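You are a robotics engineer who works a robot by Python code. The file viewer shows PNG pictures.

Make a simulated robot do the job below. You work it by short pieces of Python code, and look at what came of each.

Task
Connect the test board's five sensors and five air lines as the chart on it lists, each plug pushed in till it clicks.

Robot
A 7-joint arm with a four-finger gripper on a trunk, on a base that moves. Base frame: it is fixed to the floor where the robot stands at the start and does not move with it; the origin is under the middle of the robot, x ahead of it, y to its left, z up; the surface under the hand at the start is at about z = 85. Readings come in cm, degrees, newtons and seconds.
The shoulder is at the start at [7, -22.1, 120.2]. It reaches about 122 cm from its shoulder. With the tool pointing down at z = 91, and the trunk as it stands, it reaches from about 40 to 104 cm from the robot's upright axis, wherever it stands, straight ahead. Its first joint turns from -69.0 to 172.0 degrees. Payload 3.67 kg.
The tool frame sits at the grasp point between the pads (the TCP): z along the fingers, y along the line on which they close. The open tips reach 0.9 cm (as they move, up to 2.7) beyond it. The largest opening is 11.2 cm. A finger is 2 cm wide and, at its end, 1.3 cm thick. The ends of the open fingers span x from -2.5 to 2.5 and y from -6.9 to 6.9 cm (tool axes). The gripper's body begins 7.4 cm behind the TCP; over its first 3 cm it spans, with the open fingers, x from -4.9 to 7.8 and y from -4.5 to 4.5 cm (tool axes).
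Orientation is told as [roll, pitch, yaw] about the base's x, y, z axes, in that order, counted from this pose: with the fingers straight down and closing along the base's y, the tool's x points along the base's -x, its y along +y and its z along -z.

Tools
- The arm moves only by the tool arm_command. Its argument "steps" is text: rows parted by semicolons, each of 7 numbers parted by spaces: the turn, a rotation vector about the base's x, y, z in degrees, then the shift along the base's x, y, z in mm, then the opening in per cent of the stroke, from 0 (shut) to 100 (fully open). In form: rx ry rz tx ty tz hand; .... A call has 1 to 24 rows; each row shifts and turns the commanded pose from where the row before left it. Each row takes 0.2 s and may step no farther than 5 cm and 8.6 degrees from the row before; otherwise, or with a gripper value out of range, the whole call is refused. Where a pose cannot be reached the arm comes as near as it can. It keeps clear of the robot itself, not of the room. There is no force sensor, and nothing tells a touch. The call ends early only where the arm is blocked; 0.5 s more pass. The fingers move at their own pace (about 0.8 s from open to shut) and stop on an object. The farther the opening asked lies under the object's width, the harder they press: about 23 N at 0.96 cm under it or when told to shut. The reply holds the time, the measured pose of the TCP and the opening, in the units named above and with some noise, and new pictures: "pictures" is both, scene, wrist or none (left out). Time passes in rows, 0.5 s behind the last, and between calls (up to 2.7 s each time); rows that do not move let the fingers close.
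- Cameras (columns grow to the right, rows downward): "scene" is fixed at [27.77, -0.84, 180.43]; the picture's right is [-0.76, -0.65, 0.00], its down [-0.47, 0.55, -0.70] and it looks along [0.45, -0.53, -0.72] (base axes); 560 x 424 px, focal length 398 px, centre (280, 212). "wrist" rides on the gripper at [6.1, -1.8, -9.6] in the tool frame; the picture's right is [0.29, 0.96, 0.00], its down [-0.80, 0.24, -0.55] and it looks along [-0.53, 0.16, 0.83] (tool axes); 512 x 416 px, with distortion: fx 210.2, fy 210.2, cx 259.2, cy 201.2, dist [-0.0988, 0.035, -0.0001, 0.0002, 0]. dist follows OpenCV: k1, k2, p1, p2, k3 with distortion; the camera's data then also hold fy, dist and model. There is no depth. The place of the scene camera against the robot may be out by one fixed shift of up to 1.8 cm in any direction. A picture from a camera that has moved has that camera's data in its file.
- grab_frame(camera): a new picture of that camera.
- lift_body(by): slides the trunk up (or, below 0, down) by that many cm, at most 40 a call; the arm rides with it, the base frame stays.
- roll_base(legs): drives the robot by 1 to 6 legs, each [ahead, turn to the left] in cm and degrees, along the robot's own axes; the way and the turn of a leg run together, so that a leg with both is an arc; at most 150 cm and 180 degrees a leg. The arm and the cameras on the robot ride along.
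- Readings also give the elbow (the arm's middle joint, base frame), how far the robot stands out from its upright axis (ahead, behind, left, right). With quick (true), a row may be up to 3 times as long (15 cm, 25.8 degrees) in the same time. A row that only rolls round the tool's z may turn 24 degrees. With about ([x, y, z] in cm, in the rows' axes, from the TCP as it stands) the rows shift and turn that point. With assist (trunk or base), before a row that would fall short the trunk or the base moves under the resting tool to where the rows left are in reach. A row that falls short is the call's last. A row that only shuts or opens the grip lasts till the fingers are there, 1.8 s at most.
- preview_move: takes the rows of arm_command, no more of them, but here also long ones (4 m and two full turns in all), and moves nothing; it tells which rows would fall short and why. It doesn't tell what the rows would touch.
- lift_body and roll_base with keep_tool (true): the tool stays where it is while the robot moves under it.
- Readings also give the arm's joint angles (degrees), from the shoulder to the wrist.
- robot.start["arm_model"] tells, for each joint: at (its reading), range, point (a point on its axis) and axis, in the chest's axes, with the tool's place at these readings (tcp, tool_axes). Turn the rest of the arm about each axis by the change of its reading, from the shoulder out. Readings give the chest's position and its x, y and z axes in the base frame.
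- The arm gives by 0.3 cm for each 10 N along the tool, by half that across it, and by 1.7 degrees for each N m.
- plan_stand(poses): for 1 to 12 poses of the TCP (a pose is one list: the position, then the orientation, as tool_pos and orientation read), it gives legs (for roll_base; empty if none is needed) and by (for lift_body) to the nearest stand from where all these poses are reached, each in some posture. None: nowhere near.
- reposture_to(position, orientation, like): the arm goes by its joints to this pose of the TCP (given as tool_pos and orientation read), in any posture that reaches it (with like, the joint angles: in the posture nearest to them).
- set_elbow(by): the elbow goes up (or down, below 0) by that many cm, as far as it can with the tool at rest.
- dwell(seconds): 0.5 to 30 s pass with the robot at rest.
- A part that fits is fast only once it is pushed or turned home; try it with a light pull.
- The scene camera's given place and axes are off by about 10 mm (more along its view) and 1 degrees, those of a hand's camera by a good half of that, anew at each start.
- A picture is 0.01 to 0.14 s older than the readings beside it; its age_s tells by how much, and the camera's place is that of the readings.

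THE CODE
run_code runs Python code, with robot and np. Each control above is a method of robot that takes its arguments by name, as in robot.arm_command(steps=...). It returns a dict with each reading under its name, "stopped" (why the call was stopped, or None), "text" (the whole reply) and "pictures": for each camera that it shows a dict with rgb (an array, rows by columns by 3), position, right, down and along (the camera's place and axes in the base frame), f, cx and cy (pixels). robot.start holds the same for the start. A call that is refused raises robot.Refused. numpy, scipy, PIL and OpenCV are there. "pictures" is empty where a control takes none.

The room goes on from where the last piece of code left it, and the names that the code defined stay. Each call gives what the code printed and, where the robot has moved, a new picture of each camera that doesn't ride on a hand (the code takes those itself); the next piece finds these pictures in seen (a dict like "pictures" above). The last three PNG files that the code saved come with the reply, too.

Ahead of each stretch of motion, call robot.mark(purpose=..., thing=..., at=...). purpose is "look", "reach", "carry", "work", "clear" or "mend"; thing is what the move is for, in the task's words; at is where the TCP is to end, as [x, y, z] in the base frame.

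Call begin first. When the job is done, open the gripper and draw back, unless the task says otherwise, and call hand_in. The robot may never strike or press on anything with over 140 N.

Request:
begin()

```text
The code runs in /workdir/runs/start0.
clock: 0.0
tool_pos: [59.89, -42.45, 127.84]
orientation: [0.0, 0.0, 0.0]
grip_width: 11.2
joint angles: [167.2, -3.0, -26.5, 109.2, 9.6, -60.9, -30.1]
elbow: [21.32, -21.08, 169.96]
trunk travel left (down, up): [-65.0, 19.0]
robot x, y, heading: [-0.13, 0.23, -0.2]
stands out: [66.5, 28.0, 30.0, 50.3]
chest position: [0.06, -0.1, 120.13]
chest axes: [[1.0, 0.0, -0.0001], [0.0, 1.0, 0.0003], [0.0001, -0.0003, 1.0]]
at 0 s; pictures: scene
```

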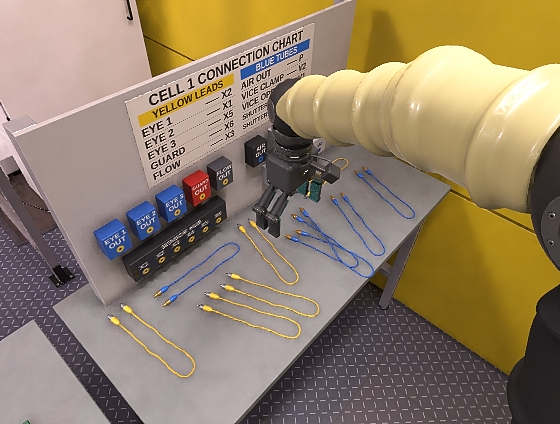

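```python
import numpy as np, cv2, json, os
from PIL import Image
print(os.getcwd())
st=robot.start
for k,v in st.items():
    if k not in('pictures',): print(k, v)
s=robot.grab_frame(camera='scene'); w=robot.grab_frame(camera='wrist')
print(s['text']); print(w['text'])
for r in (s,w):
    for k,p in r['pictures'].items():
        print(k,{a:b for a,b in p.items() if a!='rgb'})
S0=s['pictures']['scene']; W0=w['pictures']['wrist']
Image.fromarray(S0['rgb']).resize((1680,1272),Image.LANCZOS).save('s0.png')
Image.fromarray(W0['rgb']).resize((1536,1248),Image.LANCZOS).save('w0.png')
```

```text
/workdir/runs/start0
stopped None
text clock: 0.0
tool_pos: [59.89, -42.45, 127.84]
orientation: [0.0, 0.0, 0.0]
grip_width: 11.2
joint angles: [167.2, -3.0, -26.5, 109.2, 9.6, -60.9, -30.1]
elbow: [21.32, -21.08, 169.96]
trunk travel left (down, up): [-65.0, 19.0]
robot x, y, heading: [-0.13, 0.23, -0.2]
stands out: [66.5, 28.0, 30.0, 50.3]
chest position: [0.06, -0.1, 120.13]
chest axes: [[1.0, 0.0, -0.0001], [0.0, 1.0, 0.0003], [0.0001, -0.0003, 1.0]]
clock 0.0
tool_pos [59.89, -42.45, 127.84]
orientation [0.0, 0.0, 0.0]
grip_width 11.2
joint angles [167.2, -3.0, -26.5, 109.2, 9.6, -60.9, -30.1]
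elbow [21.32, -21.08, 169.96]
trunk travel left (down, up) [-65.0, 19.0]
robot x, y, heading [-0.13, 0.23, -0.2]
stands out [66.5, 28.0, 30.0, 50.3]
chest position [0.06, -0.1, 120.13]
chest axes [[1.0, 0.0, -0.0001], [0.0, 1.0, 0.0003], [0.0001, -0.0003, 1.0]]
arm_model {'at': [167.17, -3.01, -26.53, 109.17, 9.55, -60.93, -30.12], 'range': [[-66.0, 170.0], [-23.0, 147.0], [-147.0, 147.0], [2.0, 144.0], [-164.0, 164.0], [-115.0, 115.0], [-172.0, 172.0]], 'point': [[6.98, -13.58, 0.01], [6.98, -22.11, 0.02], [10.44, -21.28, 15.21], [21.72, -20.99, 50.01], [35.15, -28.08, 45.7], [59.83, -42.4, 29.85], [59.83, -42.41, 24.35]], 'axis': [[0.0, -1.0, 0.0003], [0.9751, -0.0001, -0.2219], [0.2216, 0.0528, 0.9737], [0.4252, 0.8934, -0.1453], [0.7561, -0.4388, -0.4856], [-0.5018, -0.865, 0.0002], [0.0002, -0.0004, -1.0]], 'slides': [False, False, False, False, False, False, False], 'tcp': [59.83, -42.41, 7.7], 'tool_axes': [[-1.0, 0.0001, -0.0002], [0.0001, 1.0, -0.0004], [0.0002, -0.0004, -1.0]]}
taken
taken
scene {'position': array([ 27.77,  -0.84, 180.43]), 'right': array([-0.7611, -0.6487,  0.    ]), 'down': array([-0.4664,  0.5472, -0.6951]), 'along': array([ 0.4509, -0.529 , -0.7189]), 'f': 398.2, 'cx': 280.0, 'cy': 212.0, 'age_s': 0.104}
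wrist {'position': array([ 53.79, -44.25, 137.32]), 'right': array([-2.874e-01,  9.578e-01, -1.000e-04]), 'down': array([0.7971, 0.2393, 0.5544]), 'along': array([ 0.531 ,  0.1593, -0.8323]), 'f': 210.2, 'cx': 259.2, 'cy': 201.2, 'fy': 210.2, 'dist': array([-0.0988,  0.035 , -0.0001,  0.0002,  0.    ]), 'model': 'radial', 'age_s': 0.03}
at 0 s; pictures: s0.png, w0.png
```

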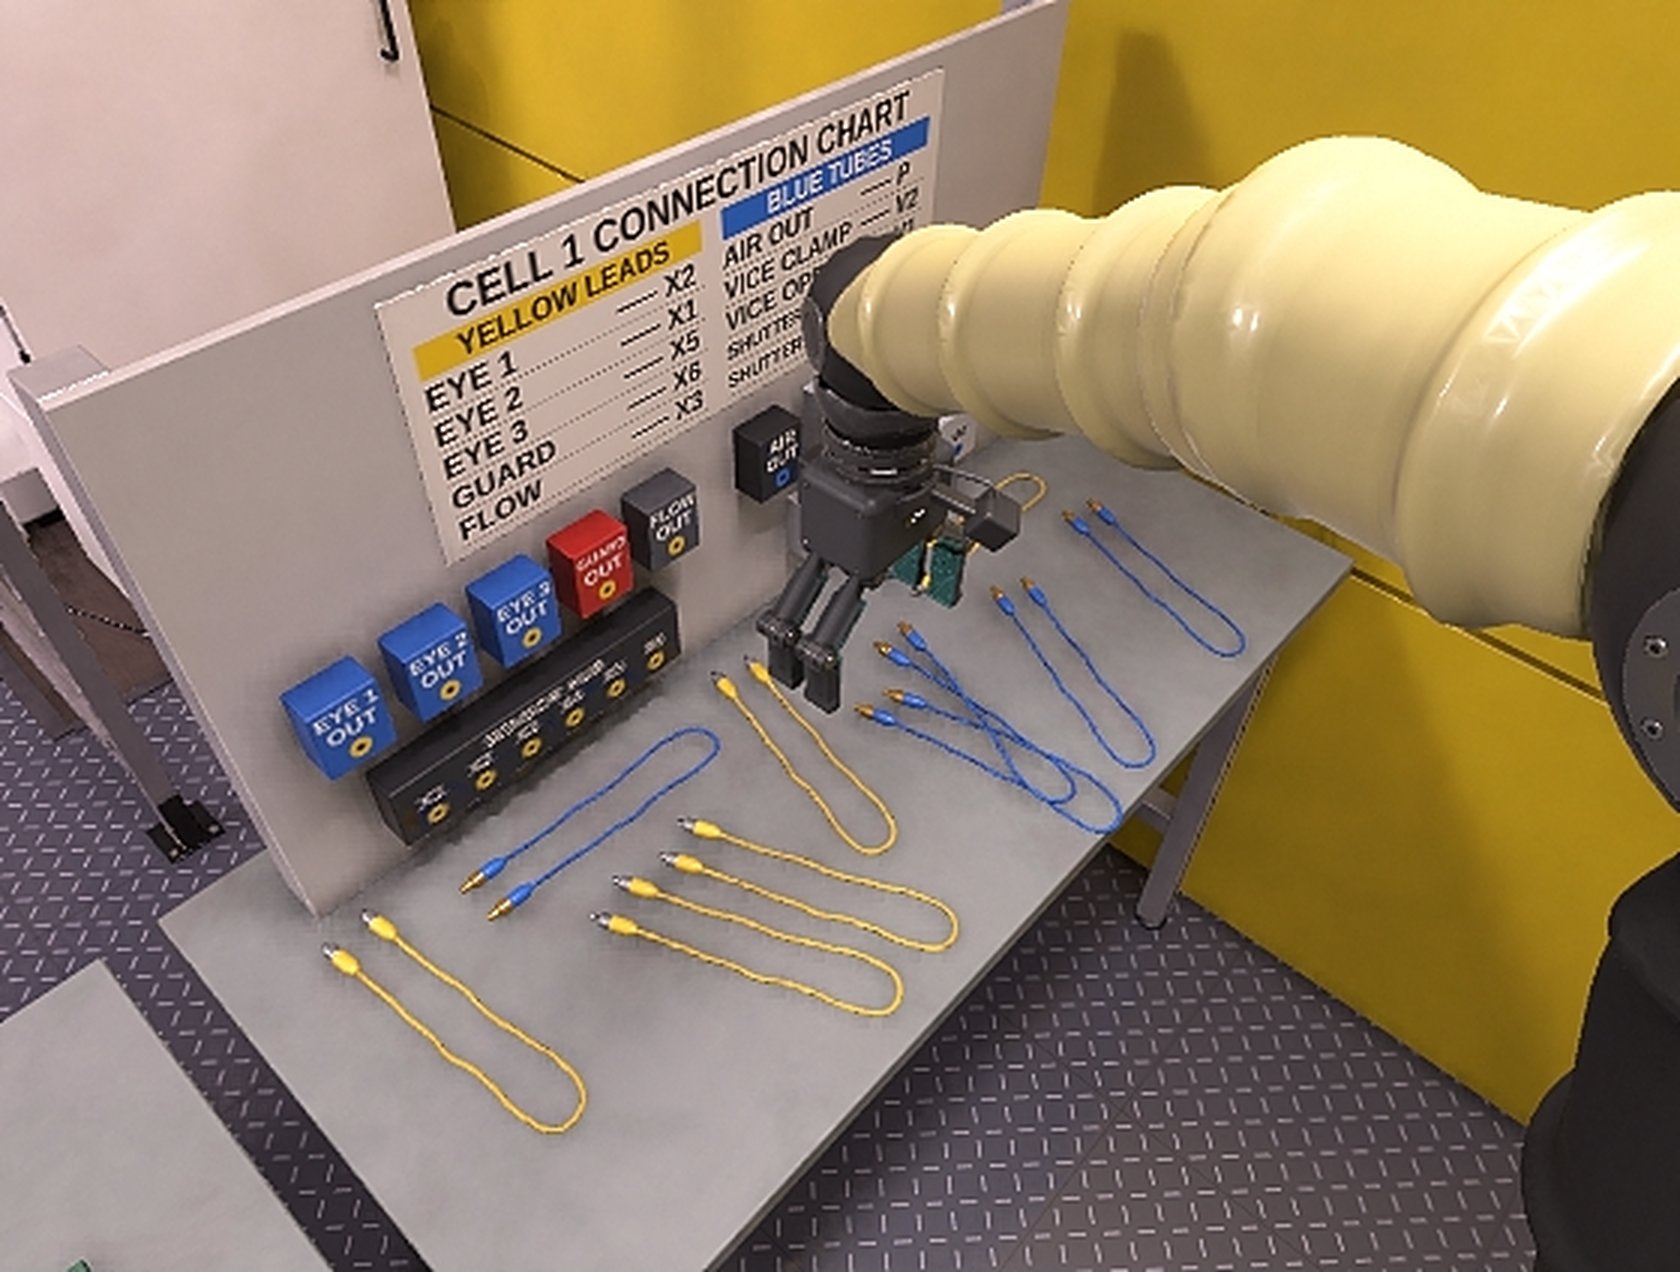

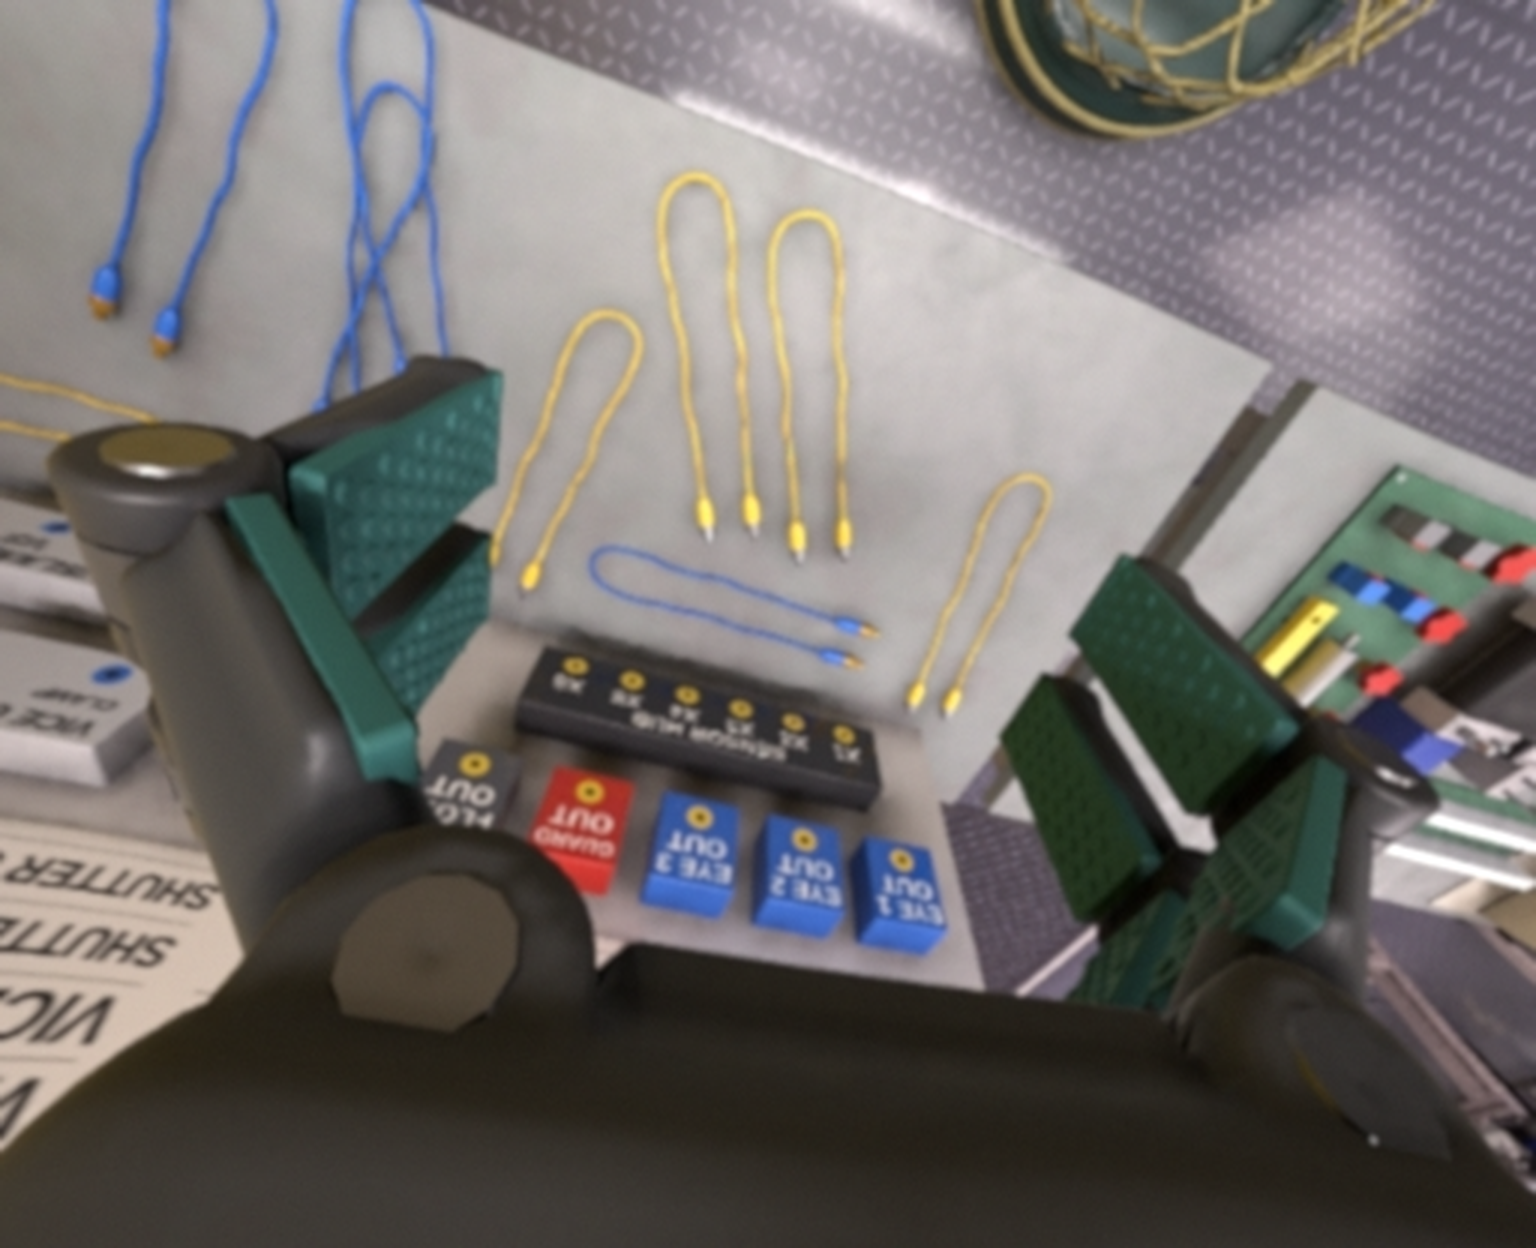

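```python
from scipy.spatial.transform import Rotation as Rot
from scipy.optimize import least_squares
def avg(cam,n=6):
    ims=[]
    for i in range(n):
        p=robot.grab_frame(camera=cam)['pictures'][cam]; ims.append(p['rgb'].astype(np.float32))
    p=dict(p); p['rgb']=np.clip(np.mean(ims,0),0,255).astype(np.uint8); return p
def ray(p,uv):
    uv=np.array(uv,float)
    if 'dist' in p:
        K=np.array([[p['f'],0,p['cx']],[0,p['fy'],p['cy']],[0,0,1]])
        x,y=cv2.undistortPointsIter(uv.reshape(1,1,2),K,np.array(p['dist']),None,None,(3,50,1e-9)).ravel()
    else:
        x,y=(uv[0]-p['cx'])/p['f'],(uv[1]-p['cy'])/p['f']
    d=p['along']+x*p['right']+y*p['down']; return d/np.linalg.norm(d)
def proj(p,X):
    X=np.atleast_2d(np.array(X,float))-p['position']
    z=X@p['along']; x=X@p['right']/z; y=X@p['down']/z
    if 'dist' in p:
        k1,k2,p1,p2,k3=p['dist']; r2=x*x+y*y; k=1+k1*r2+k2*r2*r2+k3*r2**3
        x,y=x*k+2*p1*x*y+p2*(r2+2*x*x), y*k+p1*(r2+2*y*y)+2*p2*x*y
    return np.squeeze(np.c_[p['cx']+p['f']*x,p['cy']+p.get('fy',p['f'])*y])
def onplane(p,uv,z,ax=2):
    d=ray(p,uv); return p['position']+d*(z-p['position'][ax])/d[ax]
def tri(obs):
    A=np.zeros((3,3));b=np.zeros(3)
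    for p,uv in obs:
        d=ray(p,uv);M=np.eye(3)-np.outer(d,d);A+=M;b+=M@p['position']
    X=np.linalg.solve(A,b)
    return X,[np.round(proj(p,X)-np.array(uv),1) for p,uv in obs]
def crop(p,box,s,name,grid=10,marks=None):
    im=p['rgb'] if isinstance(p,dict) else p
    x0,y0,x1,y1=[int(v) for v in box]
    M=np.array([[s,0,-(x0-0.5)*s-0.5],[0,s,-(y0-0.5)*s-0.5]],float)
    o=cv2.warpAffine(im,M,(int((x1-x0)*s),int((y1-y0)*s)),flags=cv2.INTER_CUBIC)
    o=np.ascontiguousarray(o)
    f=lambda u,v:(int(round((u-x0+0.5)*s-0.5)),int(round((v-y0+0.5)*s-0.5)))
    if grid:
        for u in range((x0//grid+1)*grid,x1,grid):
            a=f(u,y0)[0]; cv2.line(o,(a,0),(a,8),(255,0,0),1); cv2.putText(o,str(u),(a-12,20),0,0.4,(255,0,0),1)
        for v in range((y0//grid+1)*grid,y1,grid):
            a=f(x0,v)[1]; cv2.line(o,(0,a),(8,a),(255,0,0),1); cv2.putText(o,str(v),(10,a+4),0,0.4,(255,0,0),1)
    if marks is not None:
        for m in np.atleast_2d(marks):
            cv2.drawMarker(o,f(m[0],m[1]),(255,0,255),cv2.MARKER_CROSS,9,1)
    if name: Image.fromarray(o).save(name)
    return o
S0=avg('scene');W0=avg('wrist')
sock_s={'EYE1':(361,745),'EYE2':(450,689),'EYE3':(532,636),'GUARD':(607,589),'FLOW':(676,545),'X1':(437,812),'X2':(485,778),'X3':(531,746),'X4':(574,716),'X5':(616,687),'X6':(655,660)}
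sock_w={'EYE1':(901,859),'EYE2':(804,839),'EYE3':(699,817),'GUARD':(589,791),'FLOW':(475,764),'X1':(844,735),'X2':(793,722),'X3':(741,708),'X4':(687,695),'X5':(632,680),'X6':(575,666)}
c3=lambda a:(np.array(a)+0.5)/3-0.5
for k in sock_s:
    X,r=tri([(S0,c3(sock_s[k])),(W0,c3(sock_w[k]))]);print(k,X.round(1),r)
pl_s=[(344,961),(381,924),(621,924),(641,886),(686,863),(706,828),(727,686),(760,673),(491,869),(520,895),(1005,603),(1036,594)]
pl_w=[(953,700),(917,695),(843,534),(797,538),(752,510),(707,513),(532,576),(495,550),(836,657),(851,626),(167,326),(105,282)]
for a,b in zip(pl_s,pl_w):
    X,r=tri([(S0,c3(a)),(W0,c3(b))]);print(X.round(1),r)
crop(S0,(80,140,280,320),8,'a.png');crop(S0,(230,110,430,290),8,'b.png')
```

```text
EYE1 [ 95.  -21.4 106.5] [array([0.3, 0.9]), array([-0.4,  0.9])]
EYE2 [ 95.  -29.8 106.1] [array([0.1, 0.5]), array([-0.2,  0.5])]
EYE3 [ 95.1 -38.4 105.7] [array([0. , 0.1]), array([-0.1,  0.2])]
GUARD [ 95.5 -47.2 104.9] [array([-0.1, -0.3]), array([ 0.2, -0.3])]
FLOW [ 95.8 -56.2 104.2] [array([-0. , -0.8]), array([ 0.8, -0.8])]
X1 [ 95.4 -25.1  93.1] [array([0.6, 1.2]), array([-0.4,  1.2])]
X2 [ 95.5 -30.4  92.7] [array([0.6, 1.2]), array([-0.5,  1.2])]
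X3 [ 95.6 -35.7  92.3] [array([0.6, 1.2]), array([-0.5,  1.2])]
X4 [ 95.8 -41.   91.7] [array([0.4, 0.9]), array([-0.4,  0.9])]
X5 [ 96.  -46.5  91.2] [array([0.4, 0.8]), array([-0.4,  0.9])]
X6 [ 96.6 -52.2  90.2] [array([0.2, 0.5]), array([-0.3,  0.5])]
[ 93.8 -12.3  86. ] [array([1.2, 1.7]), array([-0.5,  1.6])]
[ 94.3 -16.5  86.1] [array([1.4, 2. ]), array([-0.6,  1.9])]
[ 78.5 -30.7  85.3] [array([1.8, 1.6]), array([-0.3,  2.3])]
[ 80.2 -34.6  85.1] [array([1.6, 1.5]), array([-0.3,  2.2])]
[ 79.  -39.3  84.5] [array([2. , 1.6]), array([-0.3,  2.6])]
[ 80.3 -43.3  84.7] [array([1.8, 1.5]), array([-0.3,  2.4])]
[ 93.9 -59.4  81.6] [array([0.8, 1.2]), array([-0.5,  1.4])]
[ 92.9 -63.9  80.4] [array([1.3, 1.7]), array([-0.6,  2.2])]
[ 92.  -26.6  85.5] [array([1. , 1.4]), array([-0.4,  1.5])]
[ 87.7 -26.6  85.7] [array([1.1, 1.3]), array([-0.4,  1.5])]
[ 69.6 -76.   99.1] [array([ 2.9, -2.7]), array([9. , 2.7])]
[ 66.  -74.5 103.8] [array([ 1.7, -3.1]), array([10. ,  1.3])]
at 0 s; pictures: a.png, b.png
```

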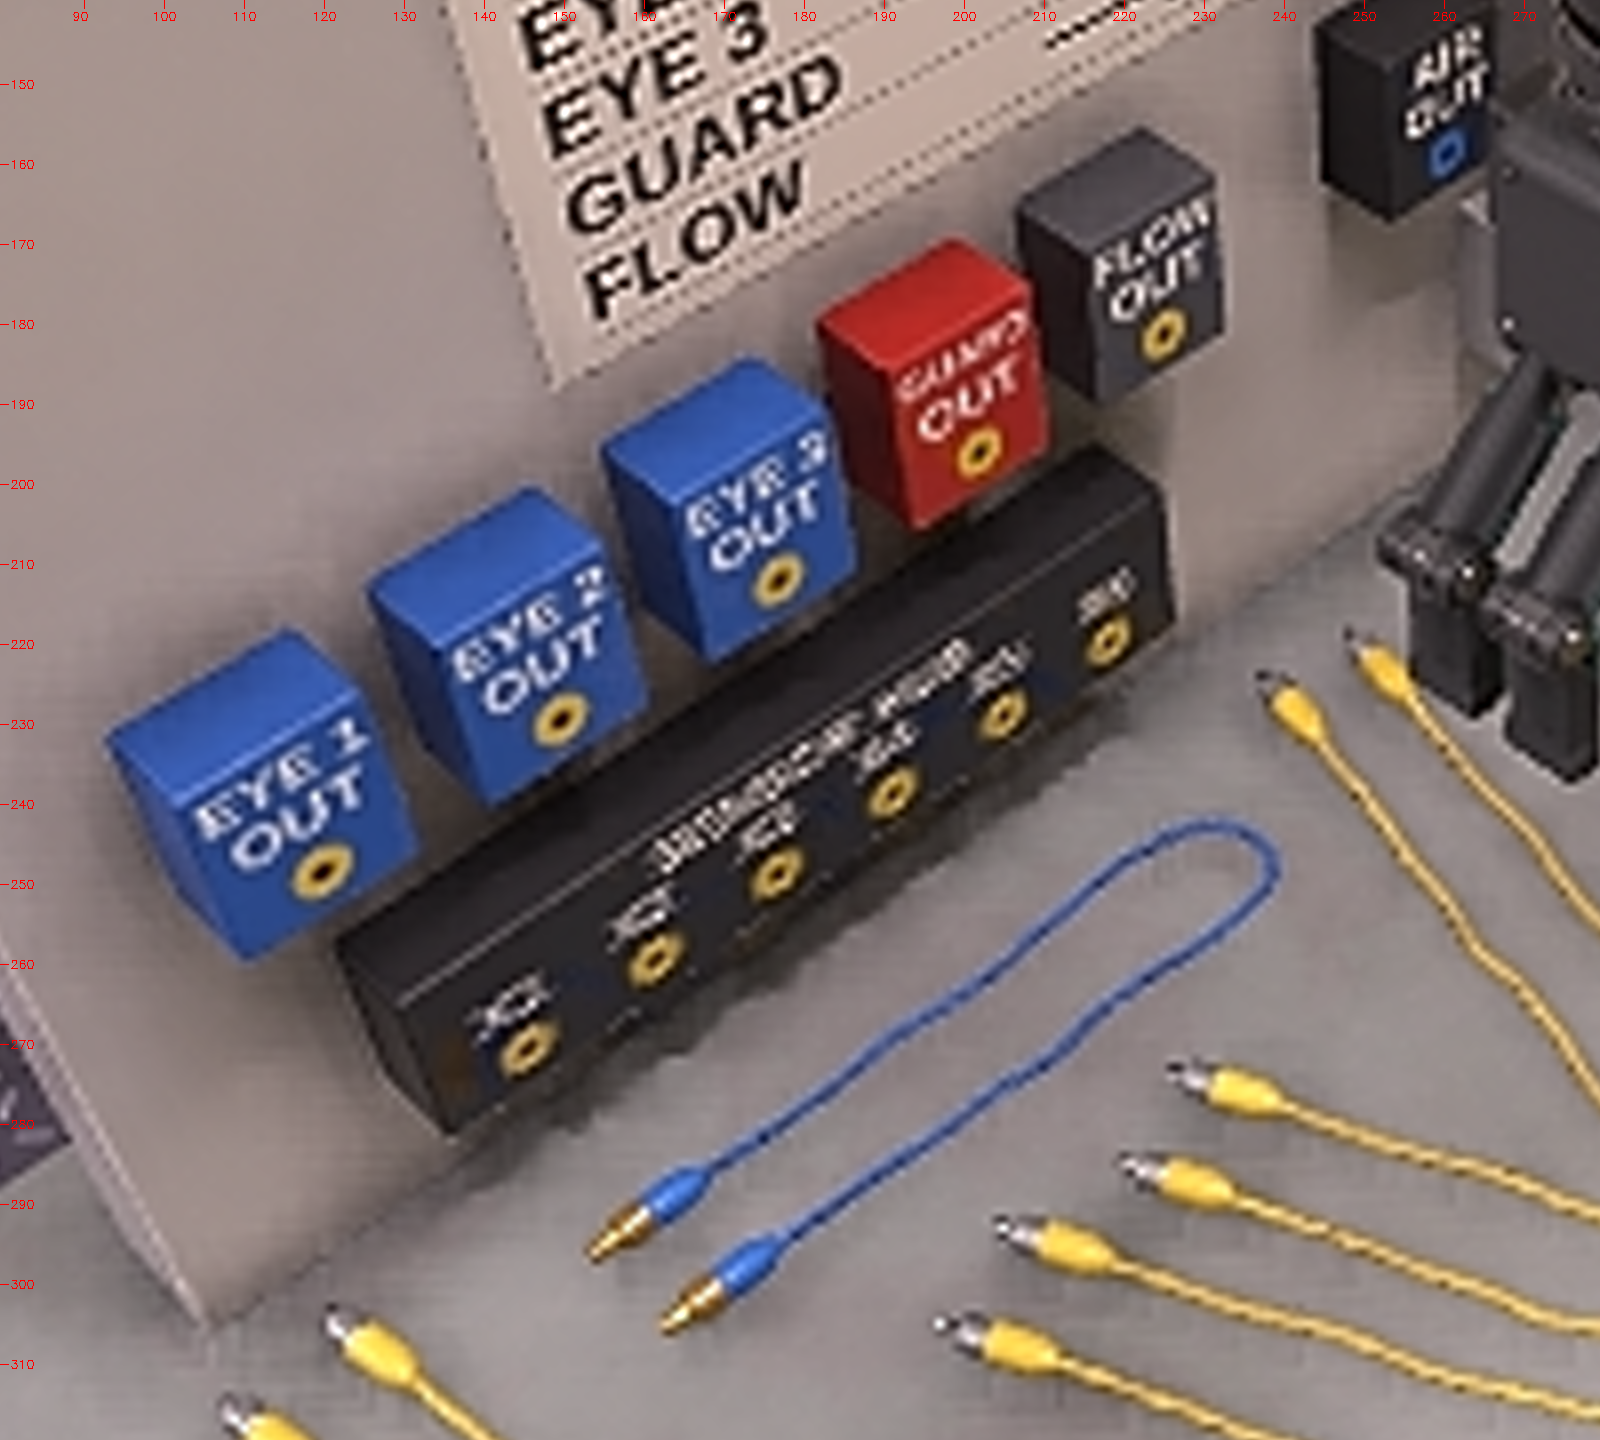

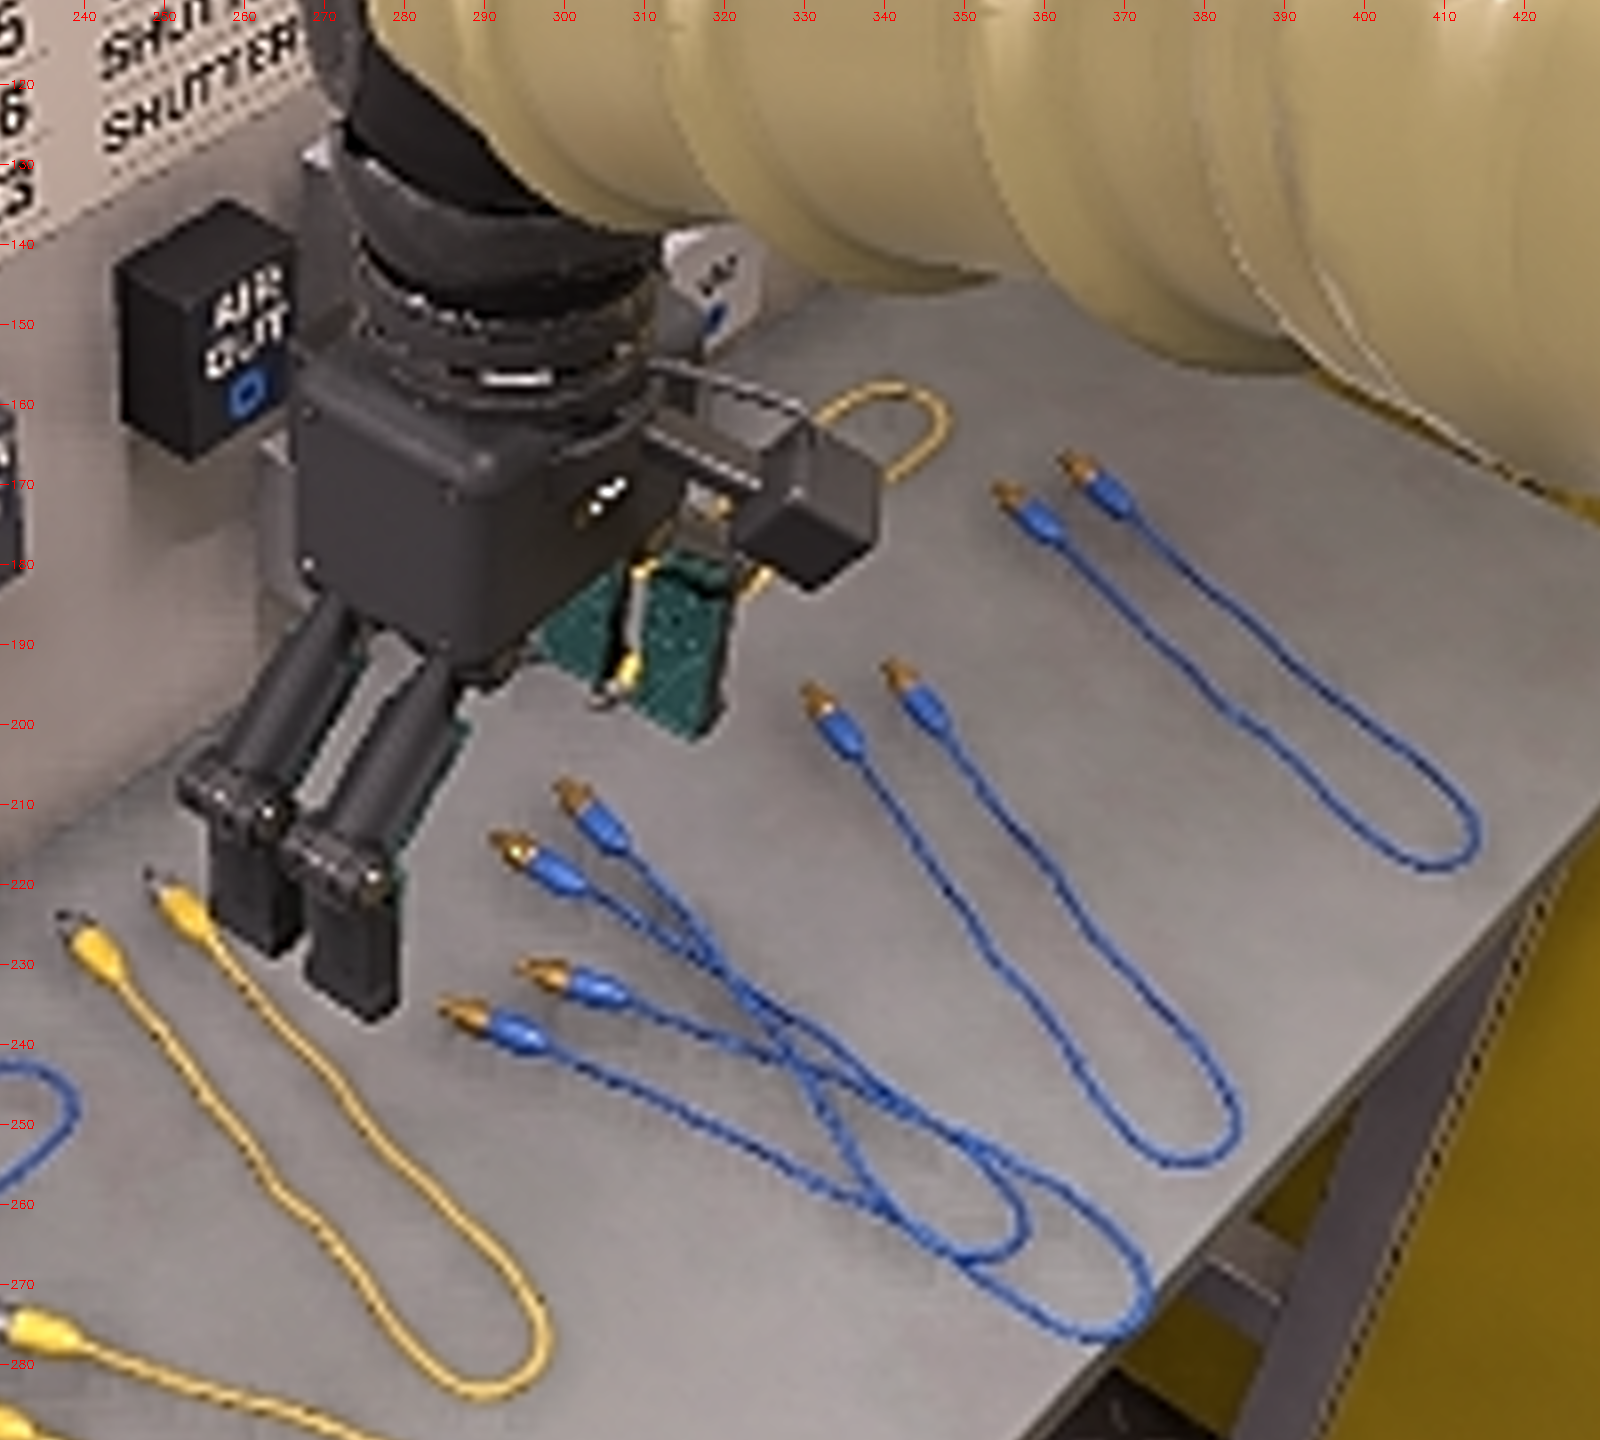

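```python
R0=np.diag([-1.,1,-1])
def Rtool(o): return Rot.from_euler('xyz',o,degrees=True).as_matrix()@R0
def yell(im):
    im=im.astype(np.float32); return (im[...,0]+im[...,1])/2-im[...,2]
def blu(im):
    im=im.astype(np.float32); return im[...,2]-(im[...,0]+im[...,1])/2
def cen(p,uv,r,fn=yell):
    Y=fn(p['rgb']); uv=np.array(uv,float)
    vv,uu=np.mgrid[:Y.shape[0],:Y.shape[1]]
    for i in range(6):
        d=np.hypot(uu-uv[0],vv-uv[1]); m=d<r
        bg=np.median(Y[(d>r)&(d<r+2)]); mx=Y[m].max()
        w=np.clip((Y-(bg+0.35*(mx-bg)))/(0.4*(mx-bg)),0,1)*m
        uv=np.array([(w*uu).sum(),(w*vv).sum()])/w.sum()
    return uv
os_={k:cen(S0,c3(v),5) for k,v in sock_s.items()}
ow_={k:cen(W0,c3(v),6) for k,v in sock_w.items()}
for k in os_: print(k,(os_[k]-c3(sock_s[k])).round(1),(ow_[k]-c3(sock_w[k])).round(1))
def corr(p,e):
    A=np.c_[p['right'],p['down'],p['along']]
    U,_,Vt=np.linalg.svd(A);A=U@Vt
    B=A@Rot.from_rotvec(e[3:],degrees=True).as_matrix()
    q=dict(p);q['position']=p['position']+A@e[:3];q['right'],q['down'],q['along']=B.T;return q
up=['EYE1','EYE2','EYE3','GUARD','FLOW'];lo=['X%d'%i for i in range(1,7)]
def model(b):
    x0,yaw,y1,dy,z1,dx2,y2,dy2,z2=b
    t=np.tan(np.radians(yaw));D={}
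    for i,k in enumerate(up): y=y1-dy*i;D[k]=np.array([x0-t*(y+40),y,z1])
    for i,k in enumerate(lo): y=y2-dy2*i;D[k]=np.array([x0+dx2-t*(y+40),y,z2])
    return D
pls=[(c3(a),c3(b)) for a,b in list(zip(pl_s,pl_w))[:10]]+[(c3((1076,524)),None)][:0]+[(c3((1005,603)),c3((167,326)))][:0]
def res(v):
    S=corr(S0,v[:6]);W=corr(W0,v[6:12]);D=model(v[12:21]);r=[]
    for k in D: r+=list((proj(S,D[k])-os_[k])/0.2)+list((proj(W,D[k])-ow_[k])/0.2)
    for a,b in pls:
        X=onplane(S,a,v[21]); r+=list((proj(W,X)-b)/0.7)
    r+=list(v[:3]/1.2)+list(v[3:6]/0.8)+list(v[6:9]/0.4)+list(v[9:12]/0.5)+[(v[21]-85.8)/1.0]
    return np.array(r)
v0=np.r_[np.zeros(12),94,0,-21,8.4,106,0,-25,5.2,93,85.8]
o=least_squares(res,v0,loss='soft_l1');v=o.x;print(v.round(2),np.sqrt(np.mean(o.fun**2)))
eS=v[:6];eW=v[6:12];S=corr(S0,eS);W=corr(W0,eW)
for k,x in model(v[12:21]).items(): print(k,x.round(1))
for a,b in pls: print(onplane(S,a,v[21]).round(1),onplane(W,b,v[21]).round(1))
print('table corners',[onplane(S,c3(a),85).round(1) for a in [(160,918),(1353,560),(705,1270),(430,1270),(315,915),(1070,432)]])
T=np.array([59.89,-42.45,127.84]);
pts=[T+R0@np.array(a) for a in [(2.5,5.6,0.9),(-2.5,5.6,0.9),(2.5,-5.6,0.9),(-2.5,-5.6,0.9),(2.5,6.9,0.9),(-2.5,6.9,0.9),(-4.9,4.5,-7.4),(-4.9,-4.5,-7.4),(4.9,4.5,-7.4),(6.1,-1.8,-9.6),(0,0,0)]]
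crop(S,(240,90,360,250),8,'a.png',marks=proj(S,pts))
crop(W,(0,0,512,416),3,'b.png',grid=50,marks=proj(W,pts[:6]+pts[-1:]))
```

```text
EYE1 [-0.2  0.4] [0.1 0.3]
EYE2 [-0.1  0.1] [0.  0.1]
EYE3 [-0.1  0.4] [ 0.1 -0. ]
GUARD [-0.2  0.1] [0.1 0.1]
FLOW [-0.  0.] [-0.2  0.1]
X1 [0.3 0.2] [-0.1 -0.2]
X2 [0.1 0.5] [-0.1  0.1]
X3 [0.  0.4] [-0.2  0.3]
X4 [0.2 0.3] [0.1 0. ]
X5 [0.  0.2] [0.  0.1]
X6 [ 0.3 -0.1] [ 0.1 -0.1]
[ 6.3000e-01 -4.5000e-01 -1.3000e+00  4.0000e-02  6.6000e-01 -5.5000e-01
 -1.0000e-02 -6.0000e-02  2.7000e-01  7.0000e-02 -2.8000e-01 -6.0000e-02
  9.2910e+01 -2.3600e+00 -2.2280e+01  8.3100e+00  1.0711e+02  2.5000e-01
 -2.6110e+01  5.1100e+00  9.4130e+01  8.6860e+01] 0.559940412903138
EYE1 [ 93.6 -22.3 107.1]
EYE2 [ 93.3 -30.6 107.1]
EYE3 [ 93.  -38.9 107.1]
GUARD [ 92.6 -47.2 107.1]
FLOW [ 92.3 -55.5 107.1]
X1 [ 93.7 -26.1  94.1]
X2 [ 93.5 -31.2  94.1]
X3 [ 93.3 -36.3  94.1]
X4 [ 93.1 -41.4  94.1]
X5 [ 92.9 -46.5  94.1]
X6 [ 92.7 -51.6  94.1]
[ 92.4 -13.4  86.9] [ 92.3 -13.5  86.9]
[ 93.1 -17.6  86.9] [ 92.7 -17.5  86.9]
[ 77.  -31.5  86.9] [ 77.  -31.6  86.9]
[ 78.5 -35.4  86.9] [ 78.6 -35.4  86.9]
[ 77.2 -39.8  86.9] [ 77.1 -40.   86.9]
[ 78.6 -43.8  86.9] [ 78.5 -43.7  86.9]
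[ 89.7 -58.2  86.9] [ 89.5 -58.1  86.9]
[ 88.4 -61.9  86.9] [ 87.7 -61.7  86.9]
[ 90.3 -27.6  86.9] [ 90.3 -27.5  86.9]
[ 86.1 -27.5  86.9] [ 86.3 -27.4  86.9]
table corners [array([110. ,  -5.2,  85. ]), array([  48.1, -123.9,   85. ]), array([ 51.6, -16.5,  85. ]), array([67.1, -3.3, 85. ]), array([ 99.7, -14.5,  85. ]), array([  88.2, -123.1,   85. ])]
at 0 s; pictures: a.png, b.png
```

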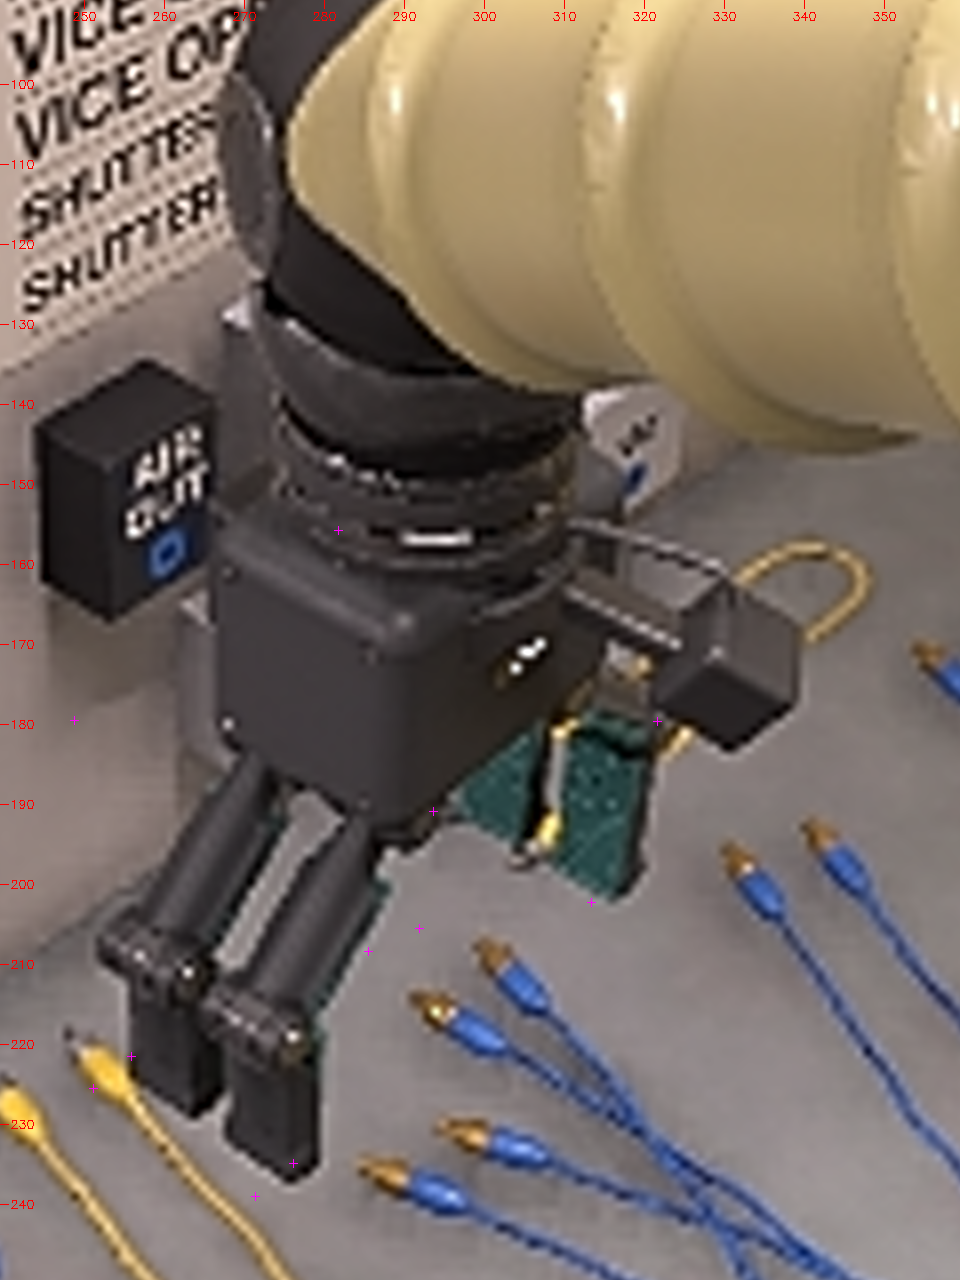

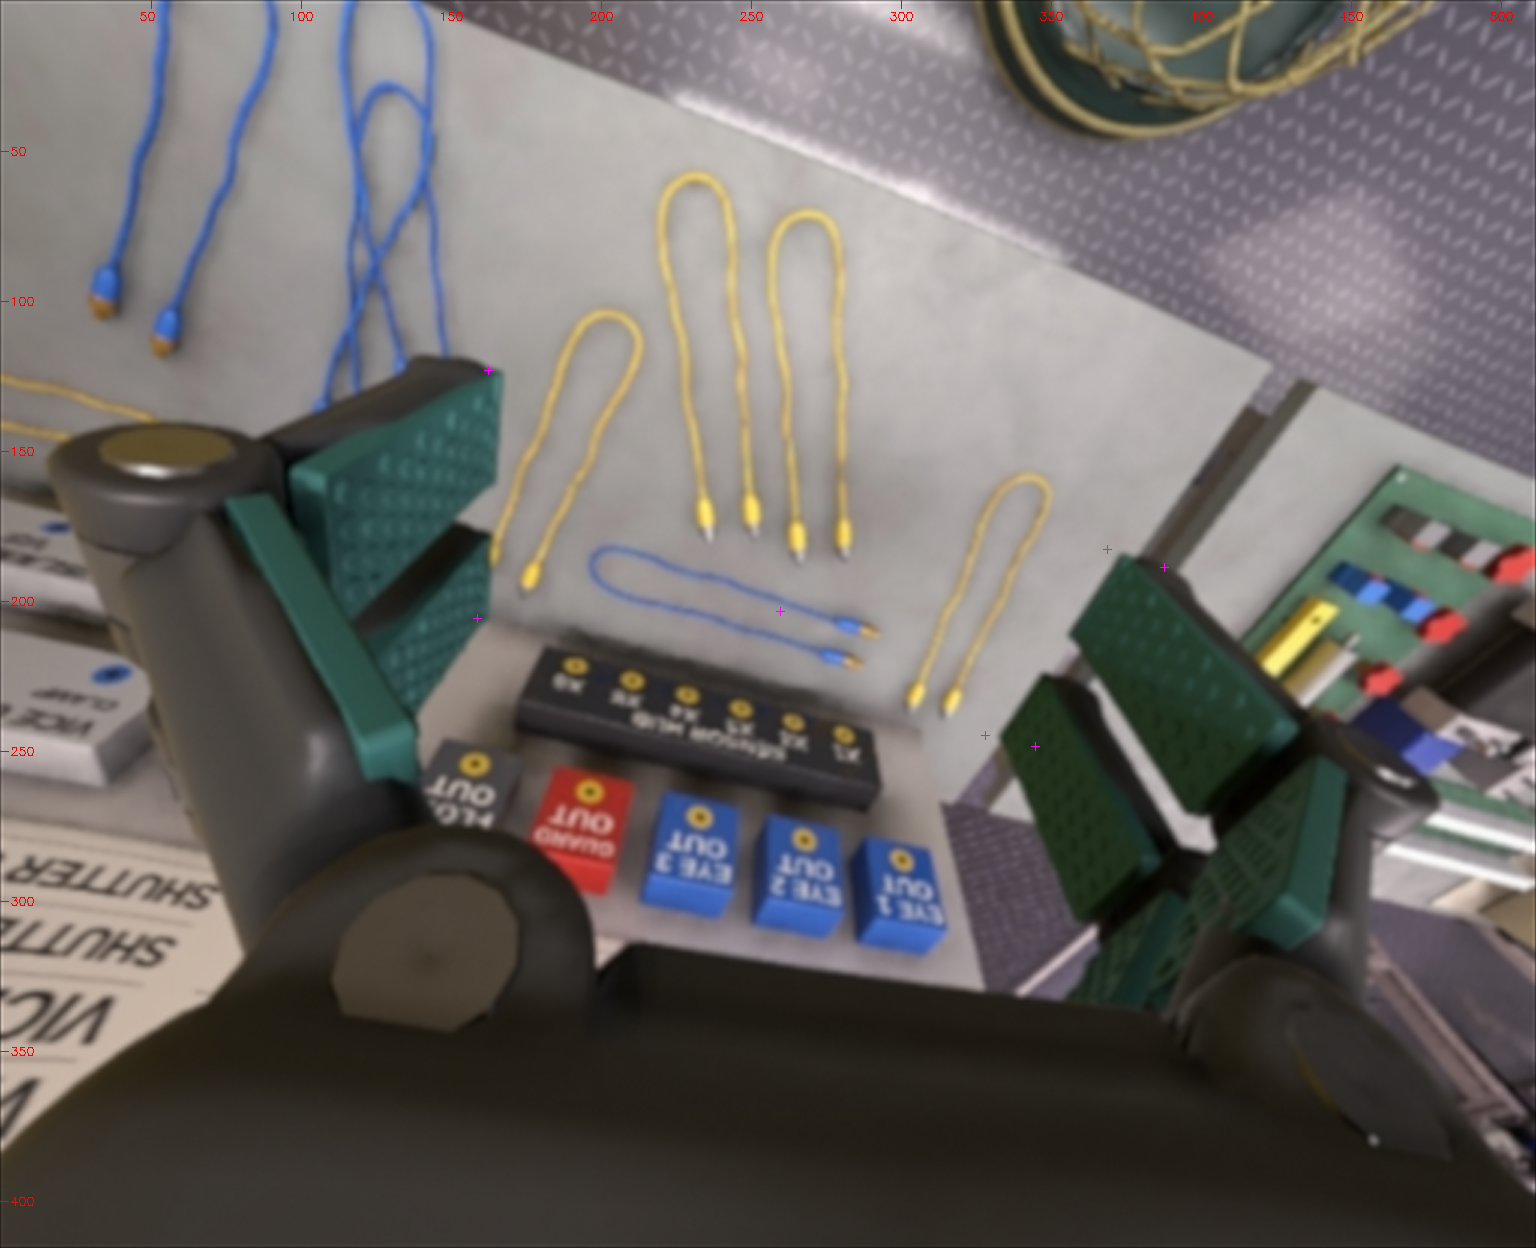

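```python
def onface(p,uv,x0=92.91,yaw=-2.36):
    n=np.array([np.cos(np.radians(yaw)),np.sin(np.radians(yaw)),0]);d=ray(p,uv)
    return p['position']+d*((np.array([x0,-40,0])-p['position'])@n)/(d@n)
print('AIR',onface(S,(260.3,158.6)).round(1),'V4?',onface(S,(318.8,149.5)).round(1))
print('w vice clamp',onface(W,c3((112,674))).round(1),onface(W,c3((55,527))).round(1))
for n,uv in dict(YEplug=(308,193),YEloop=(343,158),BB1=(299.5,219),BB2=(305,213),BC1=(293.5,238.5),BC2=(303.5,233),BD1=(334,201),BD2=(345,198),BE1=(359,175),BE2=(367.5,171),BAloop=(238,245),YAloop=(185,377),YBloop=(299,332),YCloop=(318,312),YDloop=(293,284),BBloop=(355,266),BCloop=(370,276),BDloop=(380,255),BEloop=(412,217)).items(): print(n,onplane(S,uv,86.6).round(1))
for z in (0,30): print('bin',[onplane(W,c3(a),z).round(0) for a in [(985,10),(1120,135),(1430,10)]])
print('board top',[onface(S,c3(a),98.5).round(1) for a in [(50,410),(1065,5)]])
print('wall foot',[onplane(S,c3(a),0).round(0) for a in [(1110,840),(1525,1120)]], 'leg',onplane(S,c3((1150,925)),0).round(0))
poses=[[89,-22,109,0,-8,-2],[89,-26,96,0,-8,-2],[85,-105,96,0,-8,-2],[85,-112,109,0,-8,-2],[91,-13.4,89,0,-8,0],[86,-29,89,0,-8,88],[84,-87,89,0,-8,88],[70,-107,89,0,-8,-10],[72,-67,89,0,-8,20]]
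r=robot.plan_stand(poses=poses);print(r)
```

```text
AIR [ 91.7 -69.6 107.1] V4? [ 90.5 -99.2  94.4]
w vice clamp [ 91.3 -79.9 107.1] [ 90.7 -94.3  94.5]
YEplug [ 84.1 -85.3  86.6]
YEloop [  86.  -109.8   86.6]
BB1 [ 78.6 -73.6  86.6]
BB2 [ 78.9 -77.   86.6]
BC1 [ 74.8 -65.9  86.6]
BC2 [ 73.9 -69.7  86.6]
BD1 [ 75.  -88.1  86.6]
BD2 [ 72.9 -91.8  86.6]
BE1 [  75.9 -105.4   86.6]
BE2 [  74.8 -109.4   86.6]
BAloop [ 86.  -52.6  86.6]
YAloop [ 67.2 -15.7  86.6]
YBloop [ 53.9 -42.3  86.6]
YCloop [ 53.7 -50.2  86.6]
YDloop [ 64.3 -52.7  86.6]
BBloop [ 54.5 -69.6  86.6]
BCloop [ 49.2 -69.4  86.6]
BDloop [ 51.  -78.   86.6]
BEloop [ 51.1 -98.9  86.6]
bin [array([ 17., -20.,   0.]), array([25., 11.,  0.]), array([-2., 50.,  0.])]
bin [array([ 25., -25.,  30.]), array([31., -1., 30.]), array([10., 30., 30.])]
board top [array([ 99.5, -15.6, 139.9]), array([  95.3, -118.2,  138.5])]
wall foot [array([  68., -130.,    0.]), array([  -7., -127.,   -0.])] leg [  54. -119.    0.]
{'stopped': None, 'text': 'legs: [[0.0, -53.1], [37.5, 0.0], [0.0, 53.1]]\nby: 0.0', 'legs': [[0.0, -53.1], [37.5, 0.0], [0.0, 53.1]], 'by': 0.0, 'pictures': {}}
at 0 s; pictures: scene
```

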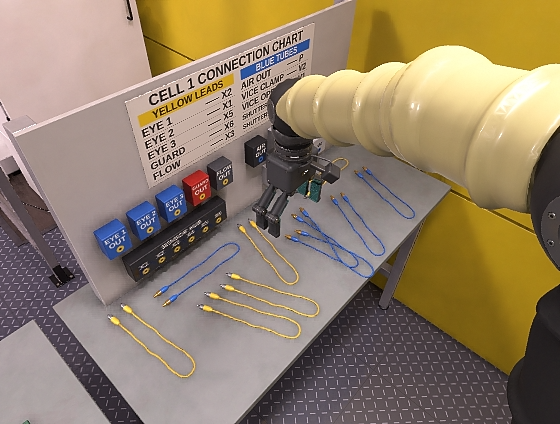

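```python
robot.mark(purpose='reach',thing='the leads and the test board (one stand for all sockets)',at=[77.7,-67.8,127.8])
r=robot.roll_base(legs=[[0,-55],[31,0],[0,55]]);print(r['text'])
S1=avg('scene');W1=avg('wrist')
print({a:b for a,b in S1.items() if a!='rgb'});print({a:b for a,b in W1.items() if a!='rgb'})
crop(S1,(0,0,560,424),3,'a.png',grid=50);crop(W1,(0,0,512,416),3,'b.png',grid=50)
last=r
```

```text
clock: 7.2
tool_pos: [78.88, -66.42, 127.84]
orientation: [0.1, 0.1, 1.6]
grip_width: 11.2
joint angles: [167.2, -3.0, -26.5, 109.2, 9.5, -61.0, -30.1]
elbow: [40.19, -45.94, 170.05]
trunk travel left (down, up): [-65.0, 19.0]
robot x, y, heading: [18.05, -25.0, 1.8]
stands out: [66.4, 28.0, 30.0, 50.4]
chest position: [17.77, -25.57, 120.18]
chest axes: [[0.9996, 0.028, 0.0001], [-0.028, 0.9996, 0.0007], [-0.0001, -0.0007, 1.0]]
{'position': array([ 27.77,  -0.84, 180.43]), 'right': array([-0.7611, -0.6487,  0.    ]), 'down': array([-0.4664,  0.5472, -0.6951]), 'along': array([ 0.4509, -0.529 , -0.7189]), 'f': 398.2, 'cx': 280.0, 'cy': 212.0, 'age_s': 0.106}
{'position': array([ 72.82, -68.47, 137.41]), 'right': array([-0.315 ,  0.949 ,  0.0023]), 'down': array([0.7898, 0.2608, 0.5552]), 'along': array([ 0.5264,  0.1767, -0.8317]), 'f': 210.2, 'cx': 259.2, 'cy': 201.2, 'fy': 210.2, 'dist': array([-0.0988,  0.035 , -0.0001,  0.0002,  0.    ]), 'model': 'radial', 'age_s': 0.032}
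at 7 s; pictures: scene, a.png, b.png
```

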